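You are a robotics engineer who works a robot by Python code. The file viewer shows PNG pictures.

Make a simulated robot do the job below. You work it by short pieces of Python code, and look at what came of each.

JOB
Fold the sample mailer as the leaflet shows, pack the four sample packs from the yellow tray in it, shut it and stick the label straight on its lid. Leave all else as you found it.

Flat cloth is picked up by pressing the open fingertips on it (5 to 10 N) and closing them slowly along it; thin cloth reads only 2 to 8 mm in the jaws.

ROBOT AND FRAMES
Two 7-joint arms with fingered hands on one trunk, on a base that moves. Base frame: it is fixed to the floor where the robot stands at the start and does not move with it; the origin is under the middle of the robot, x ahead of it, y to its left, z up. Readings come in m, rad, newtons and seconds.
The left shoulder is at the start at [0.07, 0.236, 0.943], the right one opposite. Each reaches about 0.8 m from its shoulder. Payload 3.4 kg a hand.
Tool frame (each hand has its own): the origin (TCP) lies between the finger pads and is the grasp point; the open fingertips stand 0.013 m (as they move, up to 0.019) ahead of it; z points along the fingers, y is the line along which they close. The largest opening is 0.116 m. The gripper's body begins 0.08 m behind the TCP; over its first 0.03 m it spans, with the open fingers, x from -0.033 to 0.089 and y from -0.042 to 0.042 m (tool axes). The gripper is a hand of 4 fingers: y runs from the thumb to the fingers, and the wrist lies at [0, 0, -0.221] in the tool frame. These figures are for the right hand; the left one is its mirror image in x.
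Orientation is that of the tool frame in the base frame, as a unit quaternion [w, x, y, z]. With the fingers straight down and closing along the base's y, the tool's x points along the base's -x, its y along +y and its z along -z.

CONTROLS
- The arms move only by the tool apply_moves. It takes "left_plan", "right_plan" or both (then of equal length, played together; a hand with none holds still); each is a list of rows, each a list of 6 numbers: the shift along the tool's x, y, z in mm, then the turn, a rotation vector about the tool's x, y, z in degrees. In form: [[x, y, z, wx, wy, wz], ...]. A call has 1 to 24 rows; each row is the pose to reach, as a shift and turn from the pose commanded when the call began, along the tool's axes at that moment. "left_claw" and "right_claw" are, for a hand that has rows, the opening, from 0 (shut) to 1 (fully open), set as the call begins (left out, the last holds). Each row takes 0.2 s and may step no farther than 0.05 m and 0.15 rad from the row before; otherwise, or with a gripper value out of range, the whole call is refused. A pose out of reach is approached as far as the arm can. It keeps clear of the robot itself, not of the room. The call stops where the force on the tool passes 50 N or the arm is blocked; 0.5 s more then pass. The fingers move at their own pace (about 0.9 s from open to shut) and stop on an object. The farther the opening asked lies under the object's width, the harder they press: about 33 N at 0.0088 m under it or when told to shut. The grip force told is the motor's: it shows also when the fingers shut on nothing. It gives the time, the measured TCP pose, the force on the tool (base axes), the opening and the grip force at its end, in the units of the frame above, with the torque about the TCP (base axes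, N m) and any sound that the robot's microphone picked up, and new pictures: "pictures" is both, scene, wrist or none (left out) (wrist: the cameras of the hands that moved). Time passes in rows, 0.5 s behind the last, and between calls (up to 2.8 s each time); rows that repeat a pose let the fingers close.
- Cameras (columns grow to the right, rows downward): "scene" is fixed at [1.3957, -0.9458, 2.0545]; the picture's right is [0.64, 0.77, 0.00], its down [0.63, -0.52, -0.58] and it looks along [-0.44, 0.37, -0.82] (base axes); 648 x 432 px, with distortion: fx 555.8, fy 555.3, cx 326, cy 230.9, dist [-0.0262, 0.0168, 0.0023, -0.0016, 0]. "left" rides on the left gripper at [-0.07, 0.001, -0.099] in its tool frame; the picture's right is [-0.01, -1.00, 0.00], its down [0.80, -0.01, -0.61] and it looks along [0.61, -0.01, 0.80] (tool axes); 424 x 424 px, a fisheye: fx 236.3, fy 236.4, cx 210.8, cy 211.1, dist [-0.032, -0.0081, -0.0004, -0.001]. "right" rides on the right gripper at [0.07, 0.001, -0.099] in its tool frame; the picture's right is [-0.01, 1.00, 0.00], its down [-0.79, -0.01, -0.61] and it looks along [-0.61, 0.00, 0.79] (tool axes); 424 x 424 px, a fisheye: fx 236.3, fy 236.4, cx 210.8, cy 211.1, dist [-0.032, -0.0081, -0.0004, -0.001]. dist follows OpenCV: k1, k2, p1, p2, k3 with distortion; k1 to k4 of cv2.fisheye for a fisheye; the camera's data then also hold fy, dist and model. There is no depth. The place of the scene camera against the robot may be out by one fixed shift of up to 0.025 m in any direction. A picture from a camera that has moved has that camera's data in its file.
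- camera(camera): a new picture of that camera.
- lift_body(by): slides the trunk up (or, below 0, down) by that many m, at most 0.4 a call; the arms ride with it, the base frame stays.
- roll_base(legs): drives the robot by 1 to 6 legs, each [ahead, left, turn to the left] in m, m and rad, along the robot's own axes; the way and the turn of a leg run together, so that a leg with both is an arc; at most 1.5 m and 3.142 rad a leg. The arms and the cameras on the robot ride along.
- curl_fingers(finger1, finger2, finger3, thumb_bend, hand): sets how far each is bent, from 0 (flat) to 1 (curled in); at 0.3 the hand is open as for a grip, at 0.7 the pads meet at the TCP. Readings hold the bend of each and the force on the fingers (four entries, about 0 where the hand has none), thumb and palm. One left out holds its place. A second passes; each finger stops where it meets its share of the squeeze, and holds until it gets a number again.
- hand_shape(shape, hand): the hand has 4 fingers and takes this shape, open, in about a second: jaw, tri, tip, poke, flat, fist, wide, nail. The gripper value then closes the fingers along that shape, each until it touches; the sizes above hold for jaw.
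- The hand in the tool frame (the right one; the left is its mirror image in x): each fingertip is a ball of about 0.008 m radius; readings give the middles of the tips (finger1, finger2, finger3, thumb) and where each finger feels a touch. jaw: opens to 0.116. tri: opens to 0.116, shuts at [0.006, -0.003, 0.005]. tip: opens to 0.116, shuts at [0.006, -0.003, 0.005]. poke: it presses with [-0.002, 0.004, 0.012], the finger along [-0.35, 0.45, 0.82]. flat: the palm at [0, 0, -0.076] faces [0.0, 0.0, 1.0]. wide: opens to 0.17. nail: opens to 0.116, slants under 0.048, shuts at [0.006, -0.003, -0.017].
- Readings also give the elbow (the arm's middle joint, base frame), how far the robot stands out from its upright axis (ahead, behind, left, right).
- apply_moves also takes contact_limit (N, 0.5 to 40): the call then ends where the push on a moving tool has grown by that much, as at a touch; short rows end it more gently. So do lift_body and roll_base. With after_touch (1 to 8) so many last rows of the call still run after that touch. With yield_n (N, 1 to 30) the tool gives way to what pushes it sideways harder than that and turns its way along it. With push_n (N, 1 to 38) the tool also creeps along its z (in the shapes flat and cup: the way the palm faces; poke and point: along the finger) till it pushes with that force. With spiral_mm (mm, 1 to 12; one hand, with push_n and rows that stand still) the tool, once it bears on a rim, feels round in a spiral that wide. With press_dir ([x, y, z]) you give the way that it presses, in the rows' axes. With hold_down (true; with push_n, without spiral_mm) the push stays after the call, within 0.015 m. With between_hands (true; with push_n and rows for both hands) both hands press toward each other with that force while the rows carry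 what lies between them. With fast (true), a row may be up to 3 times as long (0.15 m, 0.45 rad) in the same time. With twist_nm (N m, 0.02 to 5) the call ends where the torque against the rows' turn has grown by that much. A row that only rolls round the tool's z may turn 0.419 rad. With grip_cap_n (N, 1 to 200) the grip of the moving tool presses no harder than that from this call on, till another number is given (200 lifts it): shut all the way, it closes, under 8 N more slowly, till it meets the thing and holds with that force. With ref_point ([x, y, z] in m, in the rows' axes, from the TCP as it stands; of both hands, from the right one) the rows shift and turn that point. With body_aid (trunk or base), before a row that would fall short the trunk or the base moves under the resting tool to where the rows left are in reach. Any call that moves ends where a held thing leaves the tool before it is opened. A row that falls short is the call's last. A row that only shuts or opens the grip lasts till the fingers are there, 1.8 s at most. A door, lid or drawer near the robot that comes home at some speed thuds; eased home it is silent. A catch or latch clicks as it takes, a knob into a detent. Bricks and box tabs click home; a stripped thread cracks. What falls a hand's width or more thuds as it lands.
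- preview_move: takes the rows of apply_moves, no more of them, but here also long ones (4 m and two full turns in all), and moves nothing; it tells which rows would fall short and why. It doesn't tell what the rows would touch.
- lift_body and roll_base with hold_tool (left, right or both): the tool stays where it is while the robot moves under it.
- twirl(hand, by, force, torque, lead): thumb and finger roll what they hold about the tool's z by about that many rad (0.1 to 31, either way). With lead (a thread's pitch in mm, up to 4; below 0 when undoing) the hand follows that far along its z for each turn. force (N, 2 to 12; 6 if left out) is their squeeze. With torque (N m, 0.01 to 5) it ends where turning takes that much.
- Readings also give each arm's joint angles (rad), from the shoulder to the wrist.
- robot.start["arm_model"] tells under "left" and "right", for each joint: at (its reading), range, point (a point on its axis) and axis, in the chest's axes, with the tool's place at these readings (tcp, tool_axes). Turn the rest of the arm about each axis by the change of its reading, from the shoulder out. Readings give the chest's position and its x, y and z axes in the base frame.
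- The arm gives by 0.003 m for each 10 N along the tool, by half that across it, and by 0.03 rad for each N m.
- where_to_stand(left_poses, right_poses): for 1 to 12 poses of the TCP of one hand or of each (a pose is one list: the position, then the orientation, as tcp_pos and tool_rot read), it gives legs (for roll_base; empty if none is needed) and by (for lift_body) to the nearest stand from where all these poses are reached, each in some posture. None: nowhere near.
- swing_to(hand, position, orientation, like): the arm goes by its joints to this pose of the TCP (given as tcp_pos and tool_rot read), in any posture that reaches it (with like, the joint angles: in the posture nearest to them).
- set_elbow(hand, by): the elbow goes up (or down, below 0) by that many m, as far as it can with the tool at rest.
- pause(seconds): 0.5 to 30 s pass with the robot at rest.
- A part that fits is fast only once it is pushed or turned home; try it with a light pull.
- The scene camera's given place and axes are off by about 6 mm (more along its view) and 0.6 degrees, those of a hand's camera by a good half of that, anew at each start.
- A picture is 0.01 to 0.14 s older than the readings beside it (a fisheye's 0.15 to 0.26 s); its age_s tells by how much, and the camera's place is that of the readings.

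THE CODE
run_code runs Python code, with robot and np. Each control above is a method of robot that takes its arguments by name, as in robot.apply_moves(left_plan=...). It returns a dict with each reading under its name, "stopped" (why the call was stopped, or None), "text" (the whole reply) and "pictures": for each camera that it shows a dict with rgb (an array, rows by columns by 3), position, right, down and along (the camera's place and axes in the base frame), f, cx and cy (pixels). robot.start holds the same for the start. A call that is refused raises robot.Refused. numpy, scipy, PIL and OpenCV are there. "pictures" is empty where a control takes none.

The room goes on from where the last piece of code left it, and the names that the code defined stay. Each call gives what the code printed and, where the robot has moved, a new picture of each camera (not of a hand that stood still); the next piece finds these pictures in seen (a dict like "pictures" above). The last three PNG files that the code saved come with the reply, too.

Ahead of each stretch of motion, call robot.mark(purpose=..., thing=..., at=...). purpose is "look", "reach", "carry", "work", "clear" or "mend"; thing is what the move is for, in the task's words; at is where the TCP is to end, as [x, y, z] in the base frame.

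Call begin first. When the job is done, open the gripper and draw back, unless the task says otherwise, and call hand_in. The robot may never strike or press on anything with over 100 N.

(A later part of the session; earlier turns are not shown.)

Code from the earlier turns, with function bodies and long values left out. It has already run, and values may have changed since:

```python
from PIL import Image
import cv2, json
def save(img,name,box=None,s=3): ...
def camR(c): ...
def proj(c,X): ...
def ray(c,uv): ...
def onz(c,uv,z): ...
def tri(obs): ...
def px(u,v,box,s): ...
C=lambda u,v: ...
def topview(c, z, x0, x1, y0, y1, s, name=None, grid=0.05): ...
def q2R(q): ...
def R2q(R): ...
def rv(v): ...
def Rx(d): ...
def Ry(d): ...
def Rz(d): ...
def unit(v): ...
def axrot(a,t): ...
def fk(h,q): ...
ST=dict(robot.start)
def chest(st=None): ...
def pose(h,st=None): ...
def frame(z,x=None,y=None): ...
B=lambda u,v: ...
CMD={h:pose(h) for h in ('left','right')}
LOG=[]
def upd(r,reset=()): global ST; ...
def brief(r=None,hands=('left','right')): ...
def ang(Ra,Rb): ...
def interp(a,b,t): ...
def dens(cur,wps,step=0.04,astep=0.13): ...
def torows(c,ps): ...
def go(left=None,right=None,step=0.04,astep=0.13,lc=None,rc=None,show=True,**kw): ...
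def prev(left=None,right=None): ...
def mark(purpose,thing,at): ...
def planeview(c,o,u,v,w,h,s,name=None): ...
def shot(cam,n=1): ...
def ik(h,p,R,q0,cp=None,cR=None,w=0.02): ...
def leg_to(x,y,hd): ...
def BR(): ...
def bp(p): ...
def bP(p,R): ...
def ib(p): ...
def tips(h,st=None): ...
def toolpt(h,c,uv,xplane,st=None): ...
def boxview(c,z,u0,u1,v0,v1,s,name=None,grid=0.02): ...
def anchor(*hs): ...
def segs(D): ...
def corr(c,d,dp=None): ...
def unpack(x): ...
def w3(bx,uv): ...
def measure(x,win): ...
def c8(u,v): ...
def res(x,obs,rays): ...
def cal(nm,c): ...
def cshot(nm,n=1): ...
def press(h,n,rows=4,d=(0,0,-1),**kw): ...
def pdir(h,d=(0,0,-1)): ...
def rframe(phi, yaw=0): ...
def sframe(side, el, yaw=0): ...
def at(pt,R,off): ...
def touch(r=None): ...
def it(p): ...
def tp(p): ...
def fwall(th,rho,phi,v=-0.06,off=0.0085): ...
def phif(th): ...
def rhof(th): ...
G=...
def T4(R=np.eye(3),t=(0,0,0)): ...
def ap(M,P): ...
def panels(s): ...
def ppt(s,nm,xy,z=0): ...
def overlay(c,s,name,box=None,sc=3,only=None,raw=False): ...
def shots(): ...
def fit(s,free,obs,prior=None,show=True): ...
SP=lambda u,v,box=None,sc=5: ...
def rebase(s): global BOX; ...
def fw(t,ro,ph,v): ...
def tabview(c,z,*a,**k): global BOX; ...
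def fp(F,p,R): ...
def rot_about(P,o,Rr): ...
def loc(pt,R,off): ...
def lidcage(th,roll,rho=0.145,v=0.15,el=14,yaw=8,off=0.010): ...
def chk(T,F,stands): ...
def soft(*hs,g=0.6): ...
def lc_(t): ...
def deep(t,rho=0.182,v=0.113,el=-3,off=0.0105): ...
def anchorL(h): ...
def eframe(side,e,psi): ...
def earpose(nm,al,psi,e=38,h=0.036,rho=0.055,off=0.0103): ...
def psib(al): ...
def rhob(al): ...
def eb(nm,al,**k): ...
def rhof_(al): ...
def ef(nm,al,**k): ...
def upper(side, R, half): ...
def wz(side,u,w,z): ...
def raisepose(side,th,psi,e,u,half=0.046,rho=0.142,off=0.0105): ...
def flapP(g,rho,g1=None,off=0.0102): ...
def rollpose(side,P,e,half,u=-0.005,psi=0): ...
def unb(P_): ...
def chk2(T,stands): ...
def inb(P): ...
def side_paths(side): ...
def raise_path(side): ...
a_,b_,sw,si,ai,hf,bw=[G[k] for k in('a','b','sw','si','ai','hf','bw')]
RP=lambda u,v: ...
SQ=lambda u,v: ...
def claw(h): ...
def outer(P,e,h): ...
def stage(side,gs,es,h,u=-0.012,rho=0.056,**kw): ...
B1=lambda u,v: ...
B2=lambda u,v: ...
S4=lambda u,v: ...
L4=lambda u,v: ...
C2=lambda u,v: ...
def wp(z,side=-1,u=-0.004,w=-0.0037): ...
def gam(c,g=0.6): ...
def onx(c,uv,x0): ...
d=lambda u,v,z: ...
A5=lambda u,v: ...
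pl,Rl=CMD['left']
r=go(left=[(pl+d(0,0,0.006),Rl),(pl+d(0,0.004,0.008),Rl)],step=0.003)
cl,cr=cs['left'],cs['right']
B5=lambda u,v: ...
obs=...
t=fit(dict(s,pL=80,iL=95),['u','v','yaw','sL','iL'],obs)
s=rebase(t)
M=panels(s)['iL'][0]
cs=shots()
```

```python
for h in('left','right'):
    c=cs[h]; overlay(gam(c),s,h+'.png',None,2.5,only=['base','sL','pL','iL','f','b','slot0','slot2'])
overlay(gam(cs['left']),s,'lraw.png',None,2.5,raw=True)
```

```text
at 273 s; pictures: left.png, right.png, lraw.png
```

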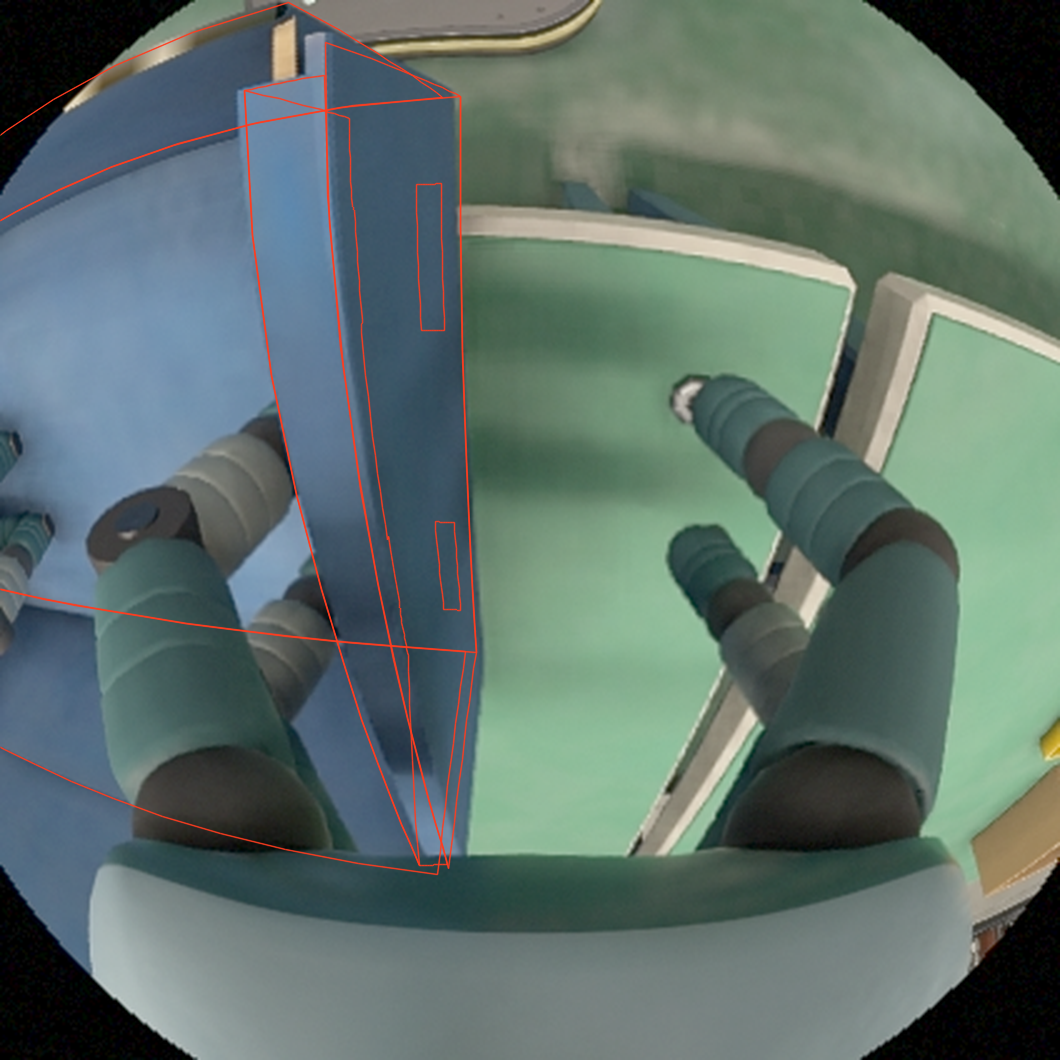

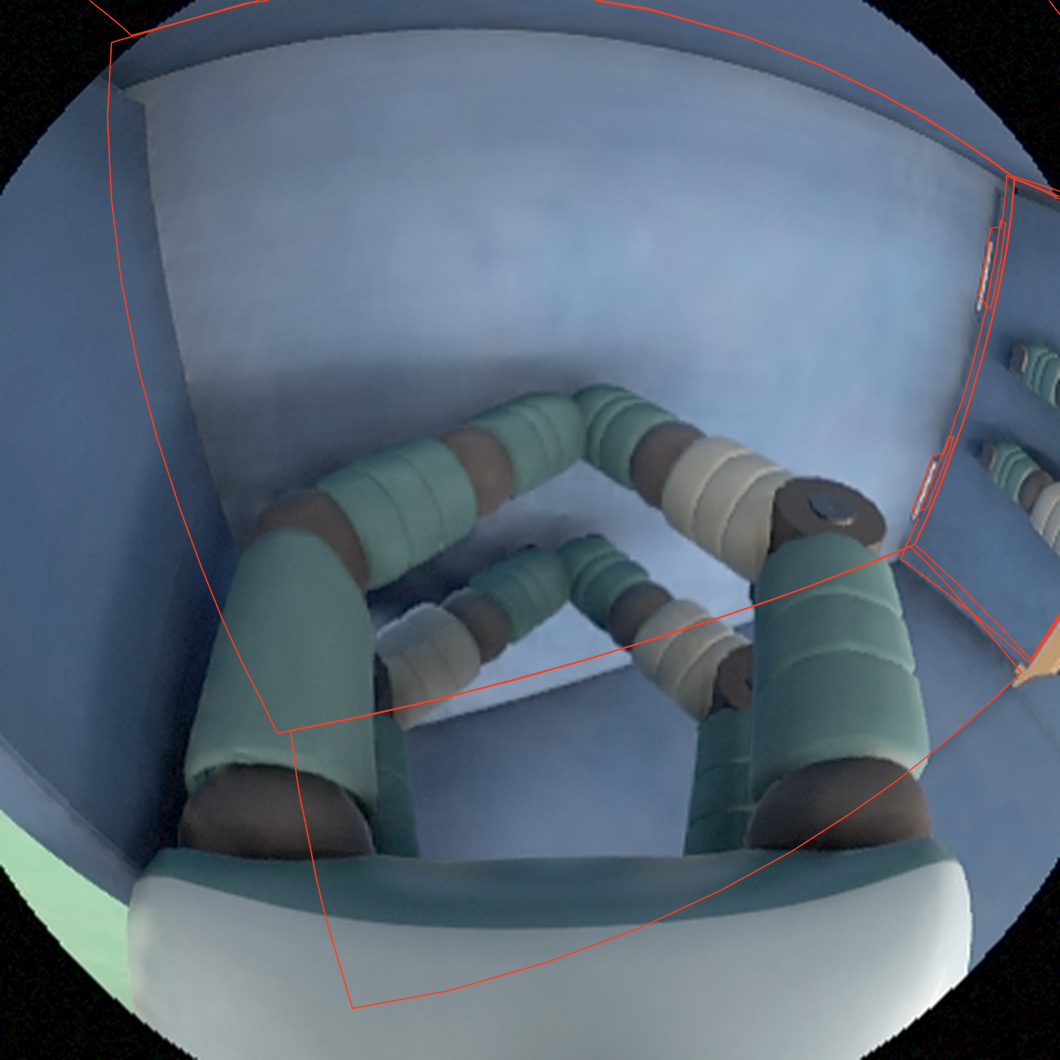

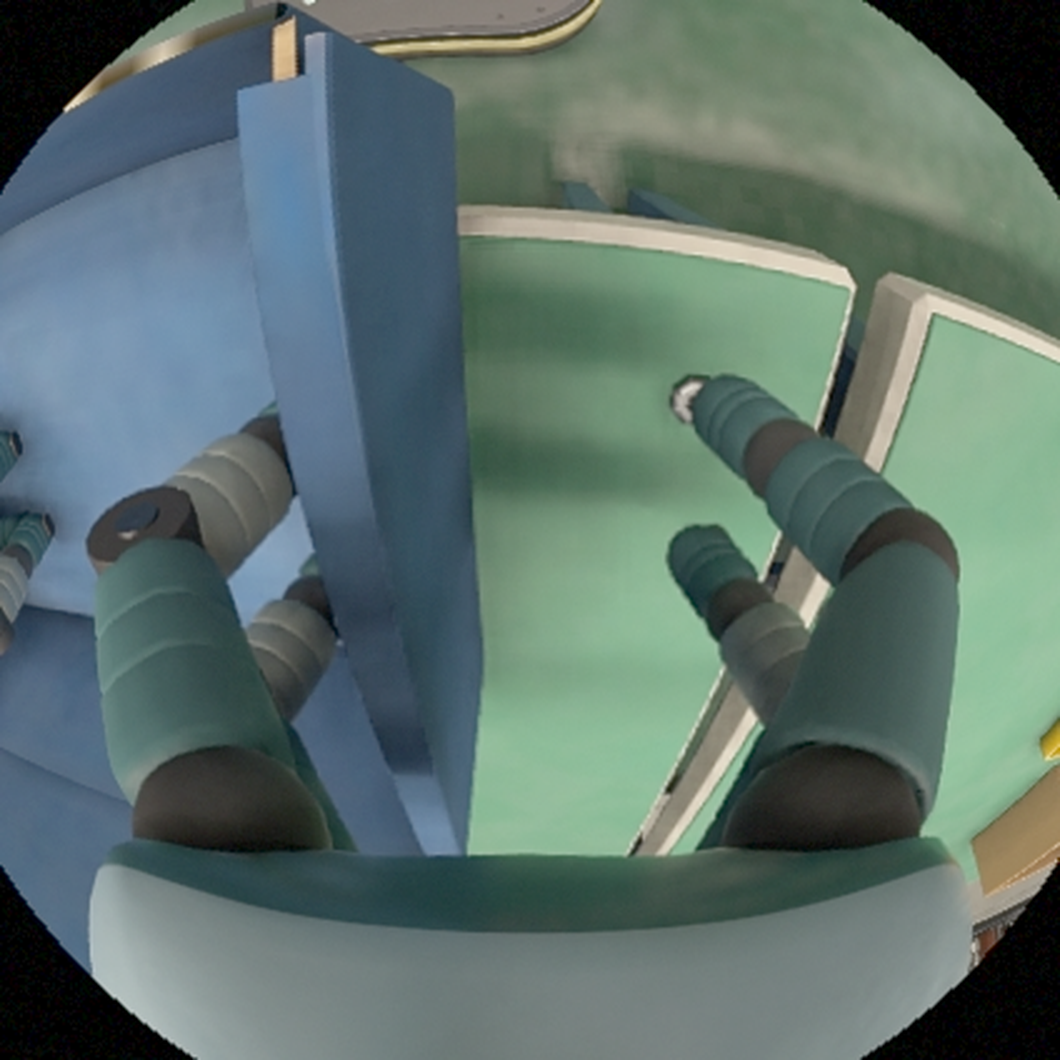

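```python
c=cshot('right',4)
overlay(gam(c),s,'a.png',(330,50,424,290),5,raw=True)
```

```text
at 273 s; pictures: a.png
```

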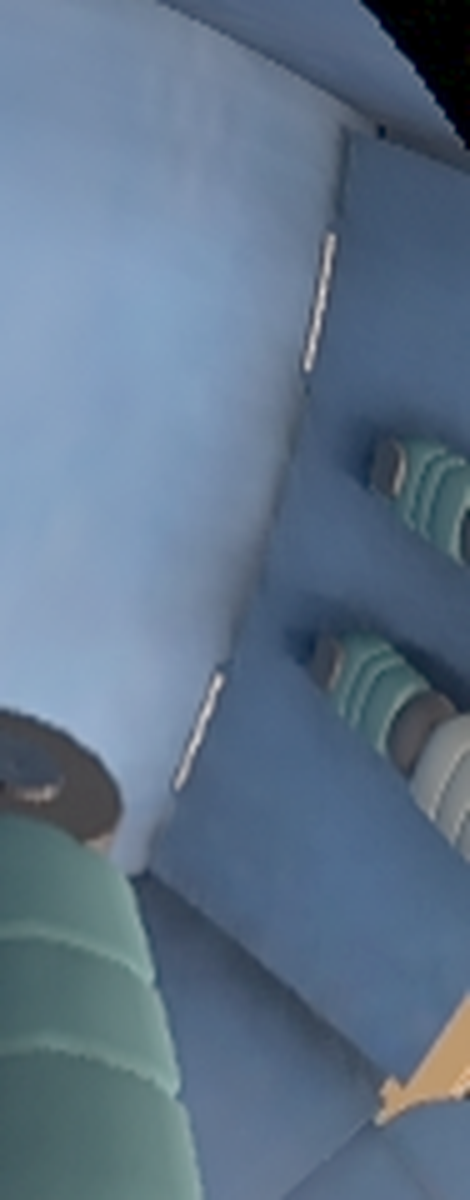

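```python
R=CMD['left'][1]
mark('work','left inner flap of the mailer',bp(-0.002,0.1225,0.024))
r=go(left=[(bp(-0.003,0.135,0.033),R),(bp(-0.002,0.1225,0.024),R)],step=0.012)
print(np.array([ib(t) for t in tips('left')]).round(4))
r=go(left=[CMD['left']]*5,lc=0.0,grip_cap_n=30)
print(np.array([ib(t) for t in tips('left')]).round(4))
c=cshot('right',2)
overlay(gam(c),s,'a.png',(330,50,424,290),5,raw=True)
```

```text
Traceback (most recent call last):
  File "code126", line 2, in <module>
    mark('work','left inner flap of the mailer',bp(-0.002,0.1225,0.024))
                                                ~~^^^^^^^^^^^^^^^^^^^^^
TypeError: bp() takes 1 positional argument but 3 were given
at 273 s; pictures: none, as the robot has not moved
```

```python
B=lambda u,v,z: bp([u,v,z])
R=CMD['left'][1]
mark('work','left inner flap of the mailer',B(-0.002,0.1225,0.024))
r=go(left=[(B(-0.003,0.135,0.033),R),(B(-0.002,0.1225,0.024),R)],step=0.012)
print(np.array([ib(t) for t in tips('left')]).round(4))
r=go(left=[CMD['left']]*2,lc=0.0,grip_cap_n=30)
print(np.array([ib(t) for t in tips('left')]).round(4))
c=cshot('right',2)
overlay(gam(c),s,'a.png',(330,50,424,290),5,raw=True)
```

```text
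t=274.6 stopped=None
  left [0.5967 0.1359 0.8257] z [ 0.001 -0.036 -0.999] x [ 0.999 -0.054  0.003] F [0.0, -0.2, -0.6] w 0.0631 g 0.2 ff [0.0, 0.0, 0.0, 0.0, 0.0, 0.0] err [-0.1 -0.9  0.2]
  > left joints allow a turn about the tool's z of: [2.443, -4.014]
[[-0.0208  0.0816  0.0209]
 [ 0.0179  0.0816  0.0203]
 [ 0.0161  0.1608  0.019 ]
 [-0.0211  0.1614  0.017 ]]
t=277.2 stopped=None
  left [0.5986 0.1396 0.823 ] z [-0.001 -0.034 -0.999] x [ 0.999 -0.054  0.001] F [-0.6, 5.1, 0.8] w 0.0117 g 30.2 ff [20.9, 22.5, 23.4, 0.0, 24.7, 0.0] err [ 1.8  2.8 -2.5]
  > left joints allow a turn about the tool's z of: [2.443, -4.014]
[[-0.0187  0.1143  0.0202]
 [ 0.0186  0.1157  0.02  ]
 [ 0.018   0.135   0.0183]
 [-0.0191  0.1325  0.0183]]
at 277 s; pictures: scene, left, a.png
```

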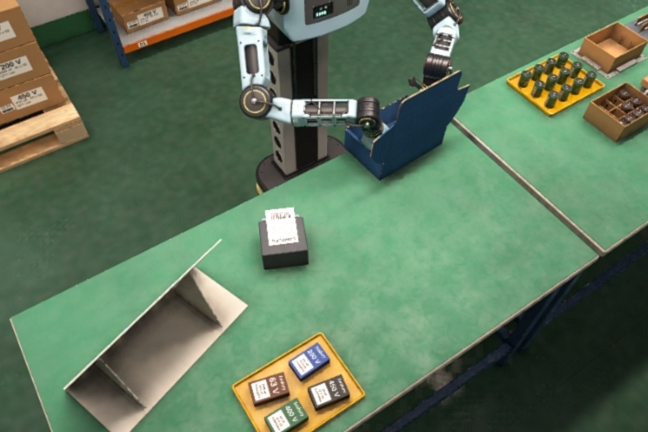

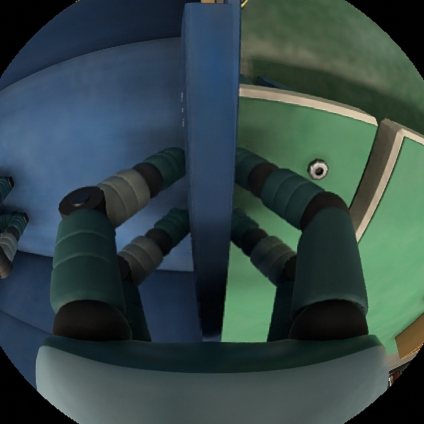

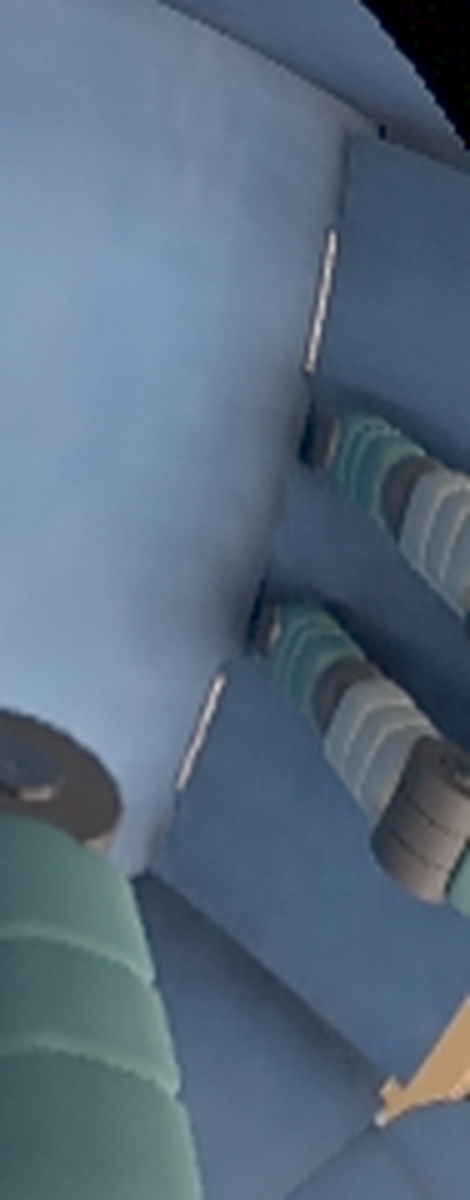

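```python
cl=cshot('left',4)
overlay(gam(cl),s,'a.png',(130,0,290,200),6,raw=True)
overlay(gam(cl),s,'b.png',(130,0,290,200),6,only=['base','sL','pL','iL','slot0','slot2'])
touch()
```

```text
['left_touch: [[-0.0188, 0.0059, 0.0008], [0.0188, 0.005, 0.0016], [0.0196, -0.0041, 0.0036], [-0.018, -0.0037, 0.0029]]', 'right_touch: [-, -, -, [0.0188, 0.0022, 0.0074]]']
at 277 s; pictures: a.png, b.png
```

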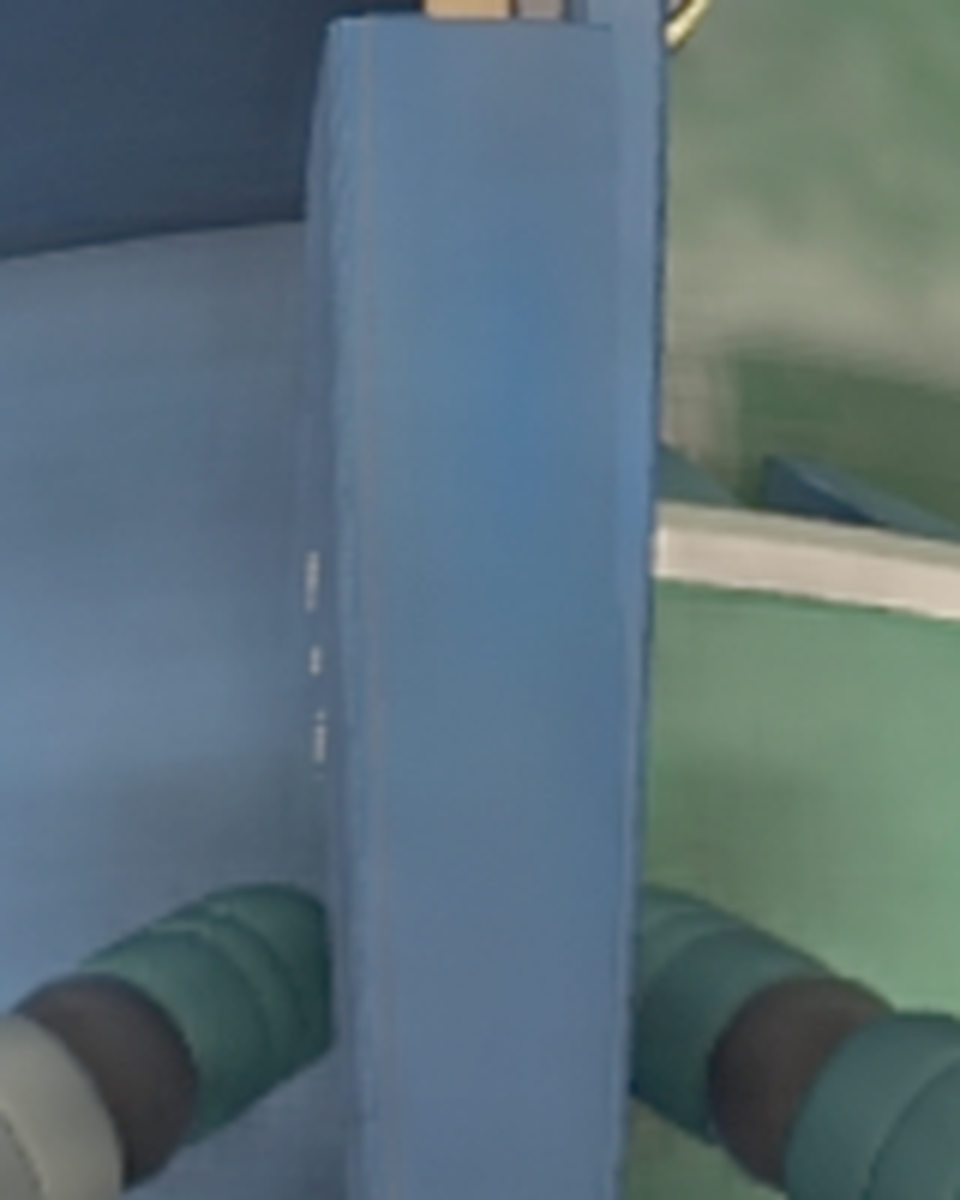

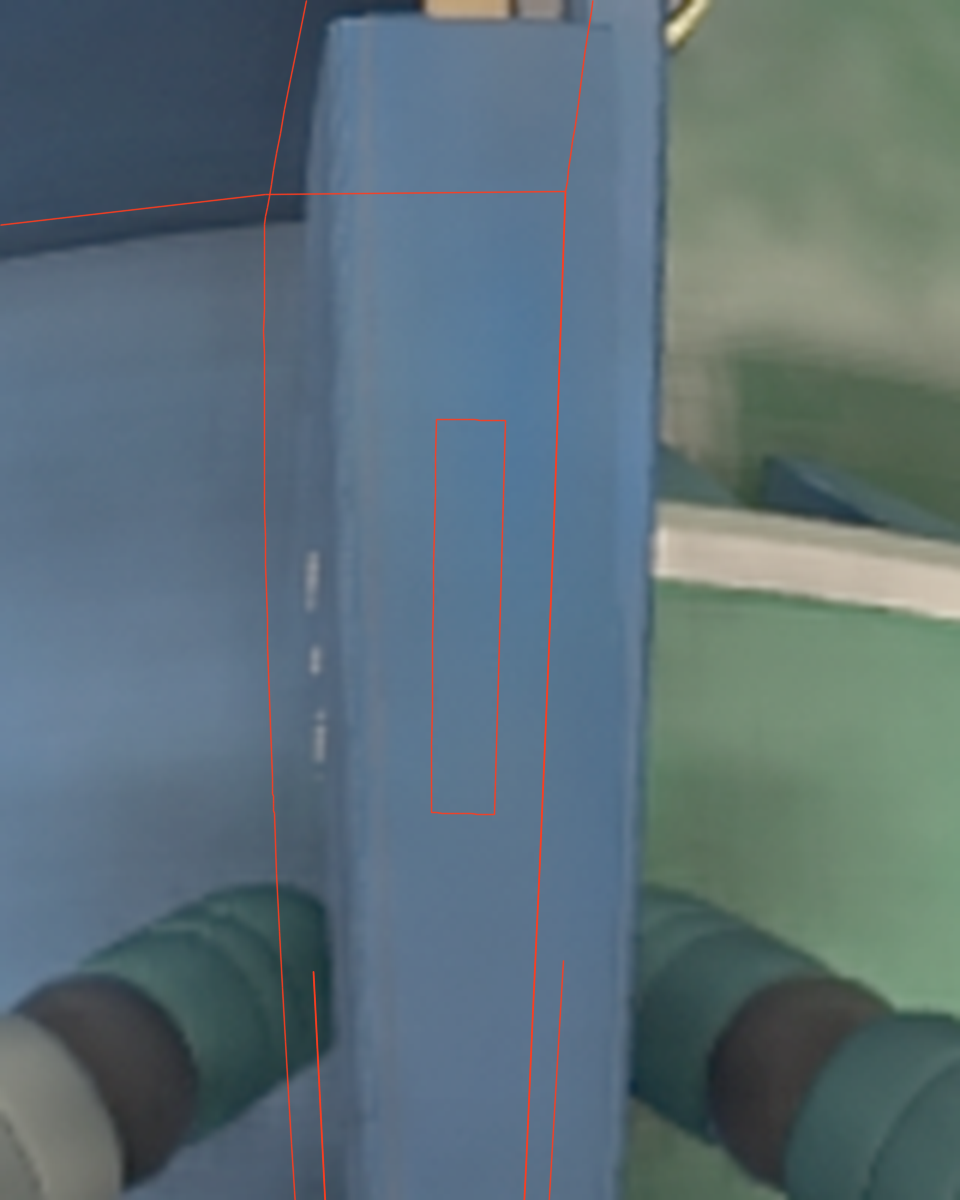

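```python
print('cam',ib(cl['position']))
Z=0.8015
for u,v in [(312,580),(320,740),(303,220),(300,400)]:
    print((u,v),ib(onz(cl,px(u,v,(130,0),6),Z+0.003)).round(4))
for u,v in [(330,22),(610,24),(665,24),(340,700),(645,700),(350,1150),(630,1150)]:
    print('ridge',(u,v),ib(onz(cl,px(u,v,(130,0),6),Z+0.081)).round(4))
cr=cshot('right',4)
print('cam',ib(cr['position']))
for u,v in [(333,232),(310,370),(222,678),(178,790),(345,128),(145,870),(383,132)]:
    print((u,v),ib(onz(cr,px(u,v,(330,50),5),Z+0.003)).round(4))
```

```text
cam [-0.0692  0.1273  0.1194]
(312, 580) [-0.0491  0.1092  0.003 ]
(320, 740) [-0.0349  0.1096  0.003 ]
(303, 220) [-0.0807  0.1084  0.003 ]
(300, 400) [-0.0648  0.1083  0.003 ]
ridge (330, 22) [-0.0791  0.1216  0.081 ]
ridge (610, 24) [-0.0791  0.1287  0.081 ]
ridge (665, 24) [-0.0792  0.1301  0.081 ]
ridge (340, 700) [-0.0591  0.122   0.081 ]
ridge (645, 700) [-0.0593  0.1304  0.081 ]
ridge (350, 1150) [-0.0441  0.122   0.081 ]
ridge (630, 1150) [-0.0445  0.131   0.081 ]
cam [-0.0505 -0.0955  0.1009]
(333, 232) [-0.054   0.1066  0.003 ]
(310, 370) [-0.0274  0.1081  0.003 ]
(222, 678) [0.0369 0.1102 0.003 ]
(178, 790) [0.0638 0.1105 0.003 ]
(345, 128) [-0.0742  0.106   0.003 ]
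(145, 870) [0.0853 0.1117 0.003 ]
(383, 132) [-0.0785  0.1243  0.003 ]
at 277 s; pictures: none, as the robot has not moved
```

```python
def marks(c,P,name,box,sc,rad=0.008,g=0.6):
    im=overlay(gam(c,g),s,None,box,sc,raw=True).copy()
    for p in P:
        uv=(proj(c,p)-box[:2]+.5)*sc-.5
        rr=rad/np.linalg.norm(p-np.array(c['position']))*c['f']*sc
        cv2.circle(im,tuple(uv.round().astype(int)),max(2,int(rr)),(255,60,30),1,cv2.LINE_AA)
    Image.fromarray(im).save(name)
marks(cr,tips('left'),'a.png',(350,100,424,220),9)
marks(cl,tips('left'),'b.png',(130,120,290,280),6)
print([l for l in ST['text'].split('\n') if l.startswith('left_')])
```

```text
['left_tcp_pos: [0.5986, 0.1396, 0.823]', 'left_tool_rot: [0.017, 0.999, -0.027, 0.0]', 'left_contact_force: [-0.6, 5.1, 0.8]', 'left_mean force: [-0.1, 0.19, 0.1]', 'left_torque: [0.07, -0.03, -0.05]', 'left_gripper_width: 0.0117', 'left_grasp_force: 30.2', 'left_shape: wide', 'left_bend: [0.69, 0.69, 0.7, 0.68]', 'left_finger forces: [20.9, 22.5, 23.4, 0.0, 24.7, 0.0]', 'left_fingertips: [[-0.0185, 0.0106, 0.0016], [0.0188, 0.01, 0.0019], [0.0186, -0.0093, 0.0029], [-0.0185, -0.0076, 0.0029]]', 'left_touch: [[-0.0188, 0.0059, 0.0008], [0.0188, 0.005, 0.0016], [0.0196, -0.0041, 0.0036], [-0.018, -0.0037, 0.0029]]', 'left_joint angles: [0.588, 0.6, -0.867, 1.852, 0.853, -1.738, -0.628]', 'left_elbow: [0.4155, 0.384, 1.0052]']
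at 277 s; pictures: a.png, b.png
```

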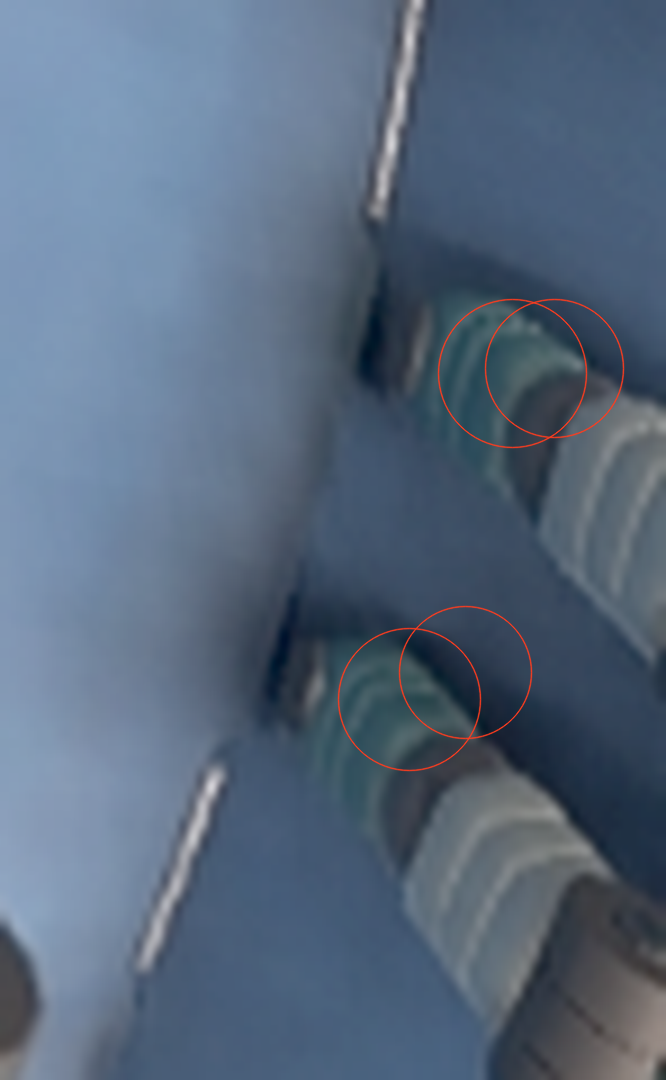

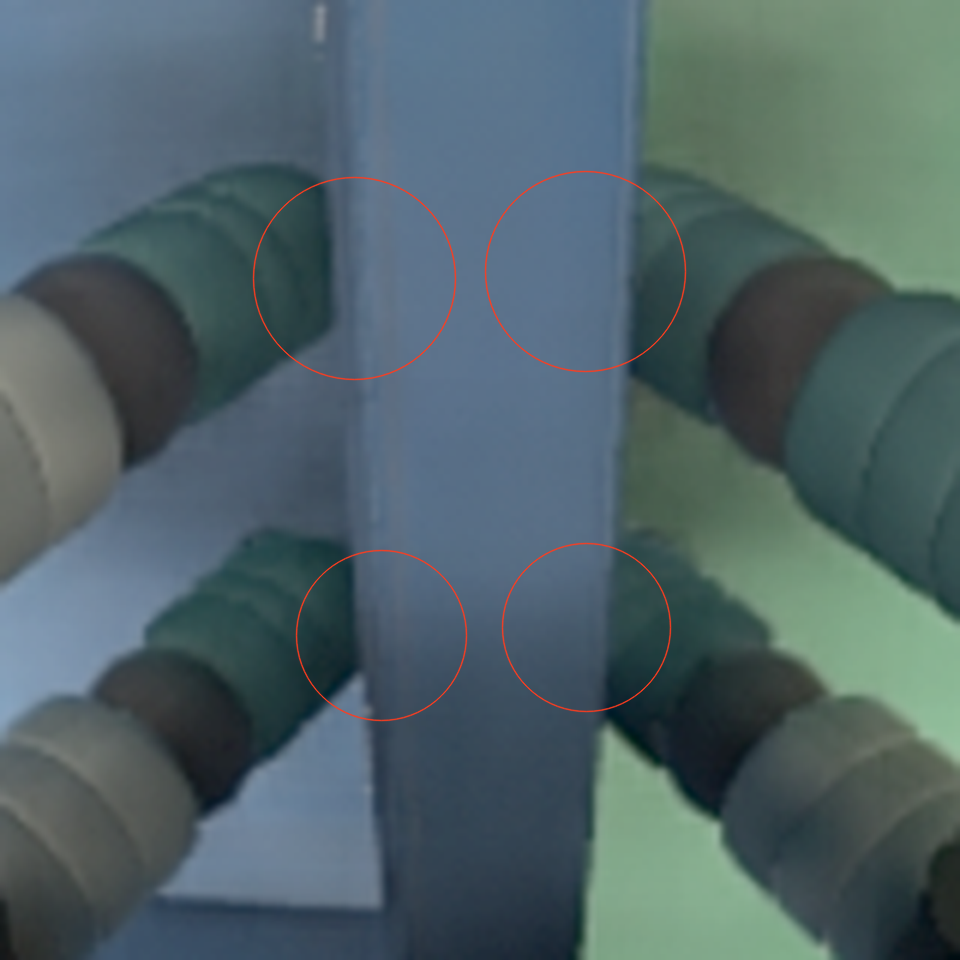

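```python
boxview(gam(cr),0.003,-0.11,0.11,-0.15,0.15,3800,'a.png')
boxview(gam(cl),0.003,-0.11,0.11,-0.15,0.15,3800,'b.png')
```

```text
at 277 s; pictures: a.png, b.png
```

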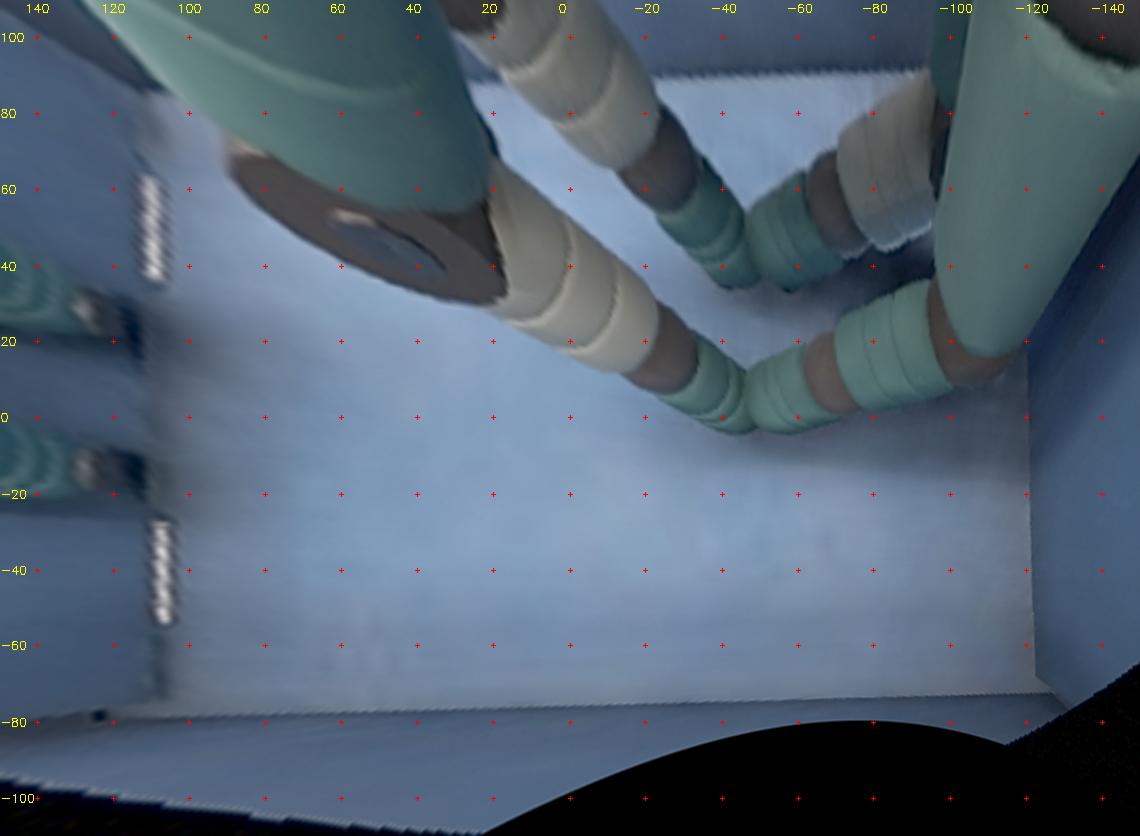

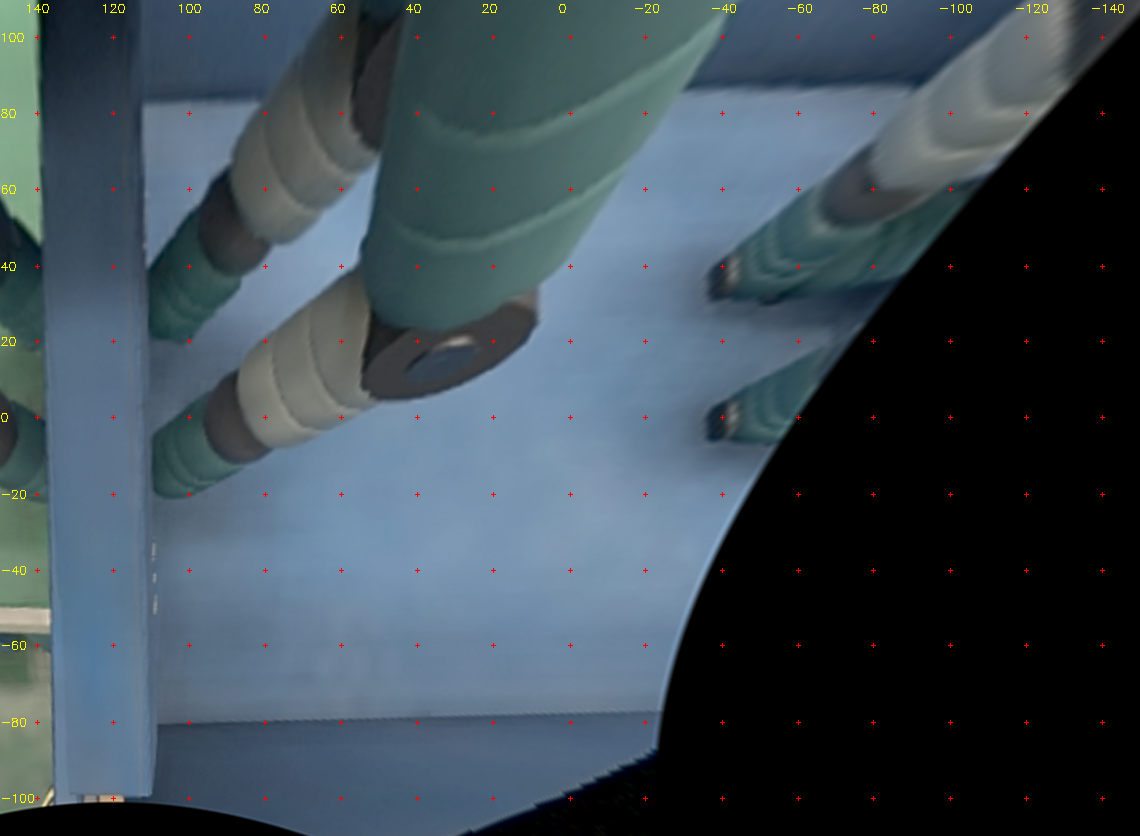

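```python
st0=LOG[-3]
print(st0['time'], st0['left_fingertips'], st0['left_bend'], st0['left_touch'] if 'left_touch' in st0 else None)
marks(cs['left'],tips('left',st0),'a.png',(80,120,330,280),4)
marks(cs['right'],tips('left',st0),'b.png',(350,100,424,220),8)
```

```text
272.0 [[-0.0186, 0.0399, 0.0052], [0.0191, 0.0402, 0.0054], [0.019, -0.039, 0.0039], [-0.0182, -0.0405, 0.0057]] [0.48, 0.48, 0.48, 0.48] [[-0.0183, 0.0336, 0.0054], [0.0184, 0.0338, 0.0064], None, None]
at 277 s; pictures: a.png, b.png
```

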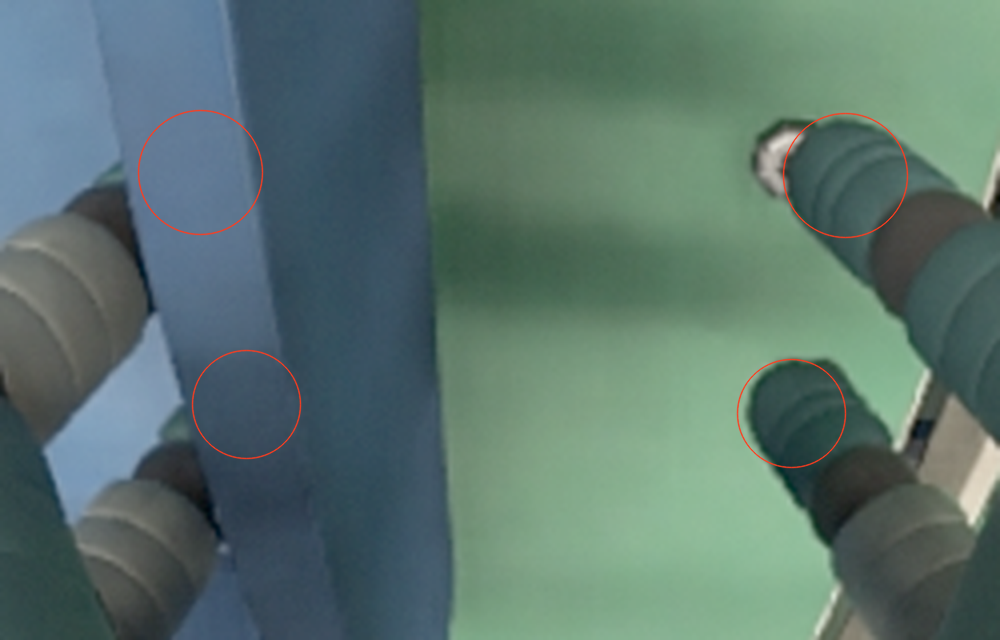

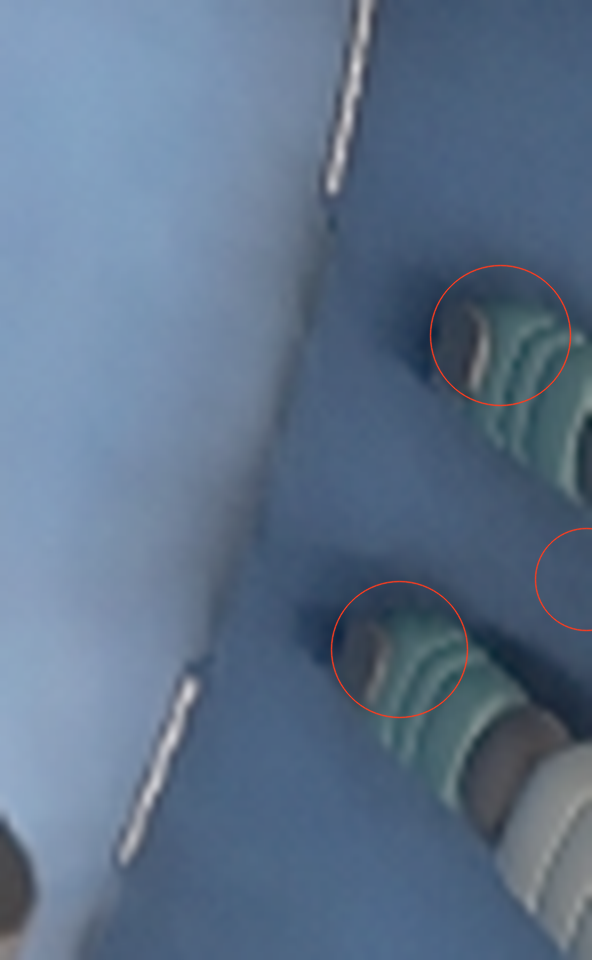

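```python
r=robot.camera(camera='left'); print(r.keys()); print(r['text'][:1500])
```

```text
dict_keys(['stopped', 'text', 'taken', 'pictures'])
taken
at 277 s; pictures: none, as the robot has not moved
```

```python
r=upd(robot.pause(seconds=0.5)); brief(r); touch()
print(ST['left_fingertips'],ST['left_bend']); print(np.array([ib(t) for t in tips('left')]).round(4))
cr=cshot('right',4); cl=cshot('left',4)
marks(cr,tips('left'),'a.png',(350,100,424,220),8)
marks(cl,tips('left'),'b.png',(130,0,290,280),4)
```

```text
t=277.8 stopped=None
  left [0.5985 0.1397 0.823 ] z [-0.001 -0.032 -0.999] x [ 0.999 -0.054  0.001] F [0.2, 5.3, -0.2] w 0.0118 g 30.1 ff [21.2, 22.8, 24.1, 0.0, 25.0, 0.0] err [ 1.7  2.9 -2.5]
  right [ 0.6032 -0.0447  0.8121] z [ 0.024  0.346 -0.938] x [-0.999  0.048 -0.008] F [-1.7, 2.2, 27.0] w 0.0032 g 5.0 ff [0.0, 0.0, 0.0, 0.0, 16.9, 1.7] err [ 1.   3.  -0.1]
['left_touch: [[-0.019, 0.0056, 0.0021], [0.0189, 0.0056, 0.002], [0.0187, -0.004, 0.0031], [-0.0174, -0.0034, 0.0029]]', 'right_touch: [-, -, -, [0.0185, 0.0018, 0.007]]']
[[-0.0185, 0.0106, 0.0016], [0.0188, 0.01, 0.0019], [0.0193, -0.0085, 0.0028], [-0.0182, -0.0078, 0.002]] [0.69, 0.69, 0.7, 0.68]
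[[-0.0188  0.1144  0.0202]
 [ 0.0185  0.1158  0.0199]
 [ 0.0186  0.1343  0.0184]
 [-0.0189  0.1328  0.0192]]
at 278 s; pictures: scene, a.png, b.png
```

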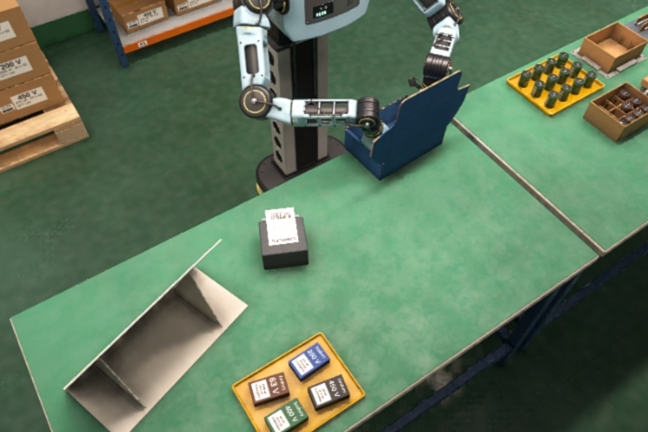

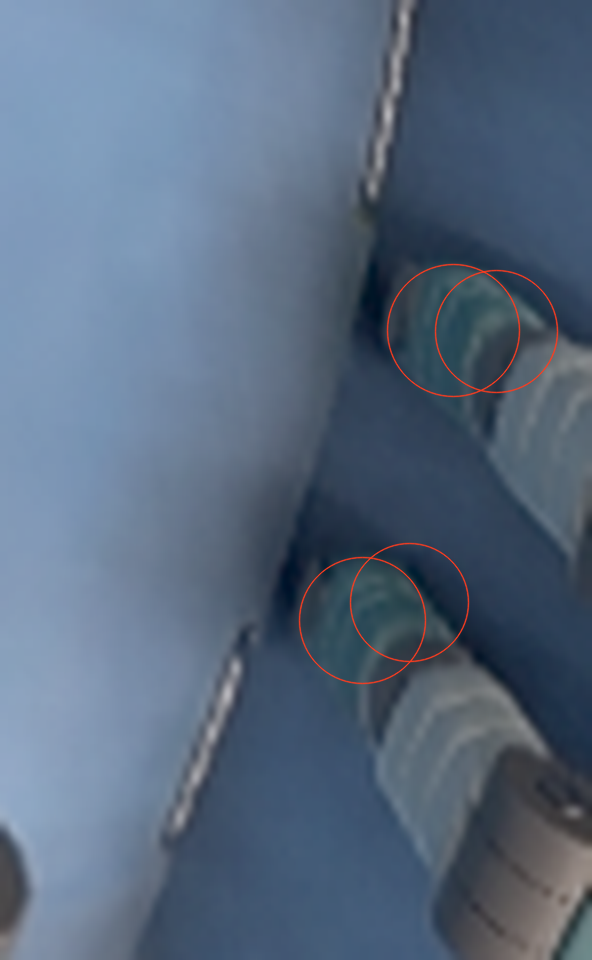

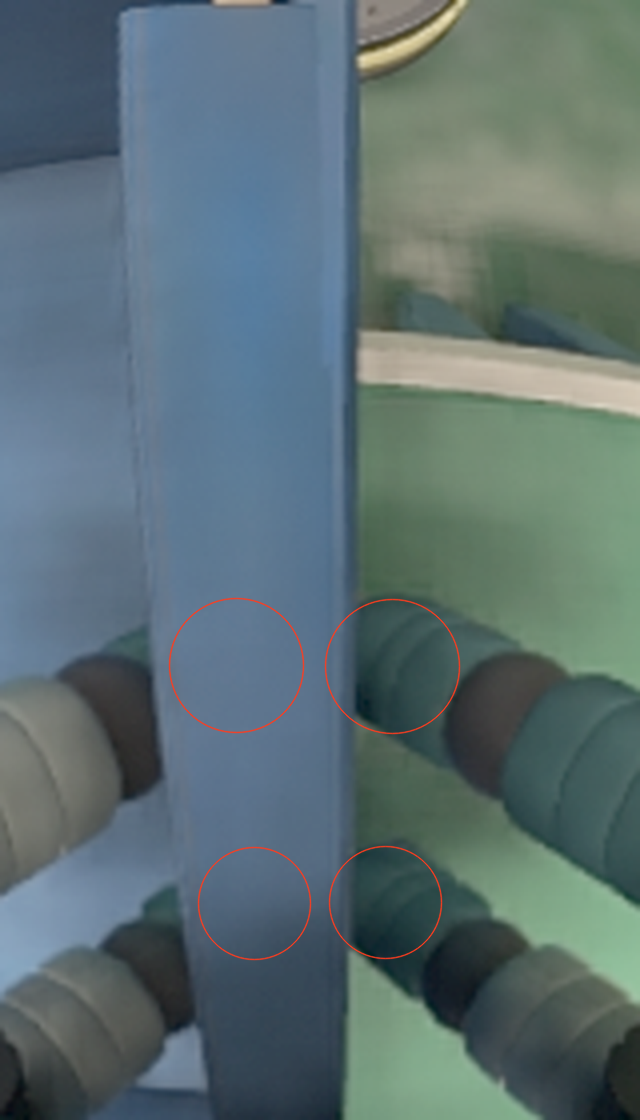

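```python
boxview(gam(cr),0.003,-0.11,0.11,-0.15,0.15,3800,'a.png')
boxview(gam(cl),0.0805,-0.10,0.10,0.09,0.16,5000,'b.png',grid=0.01)
overlay(gam(cl),s,'c.png',None,2.5,raw=True)
```

```text
at 278 s; pictures: a.png, b.png, c.png
```

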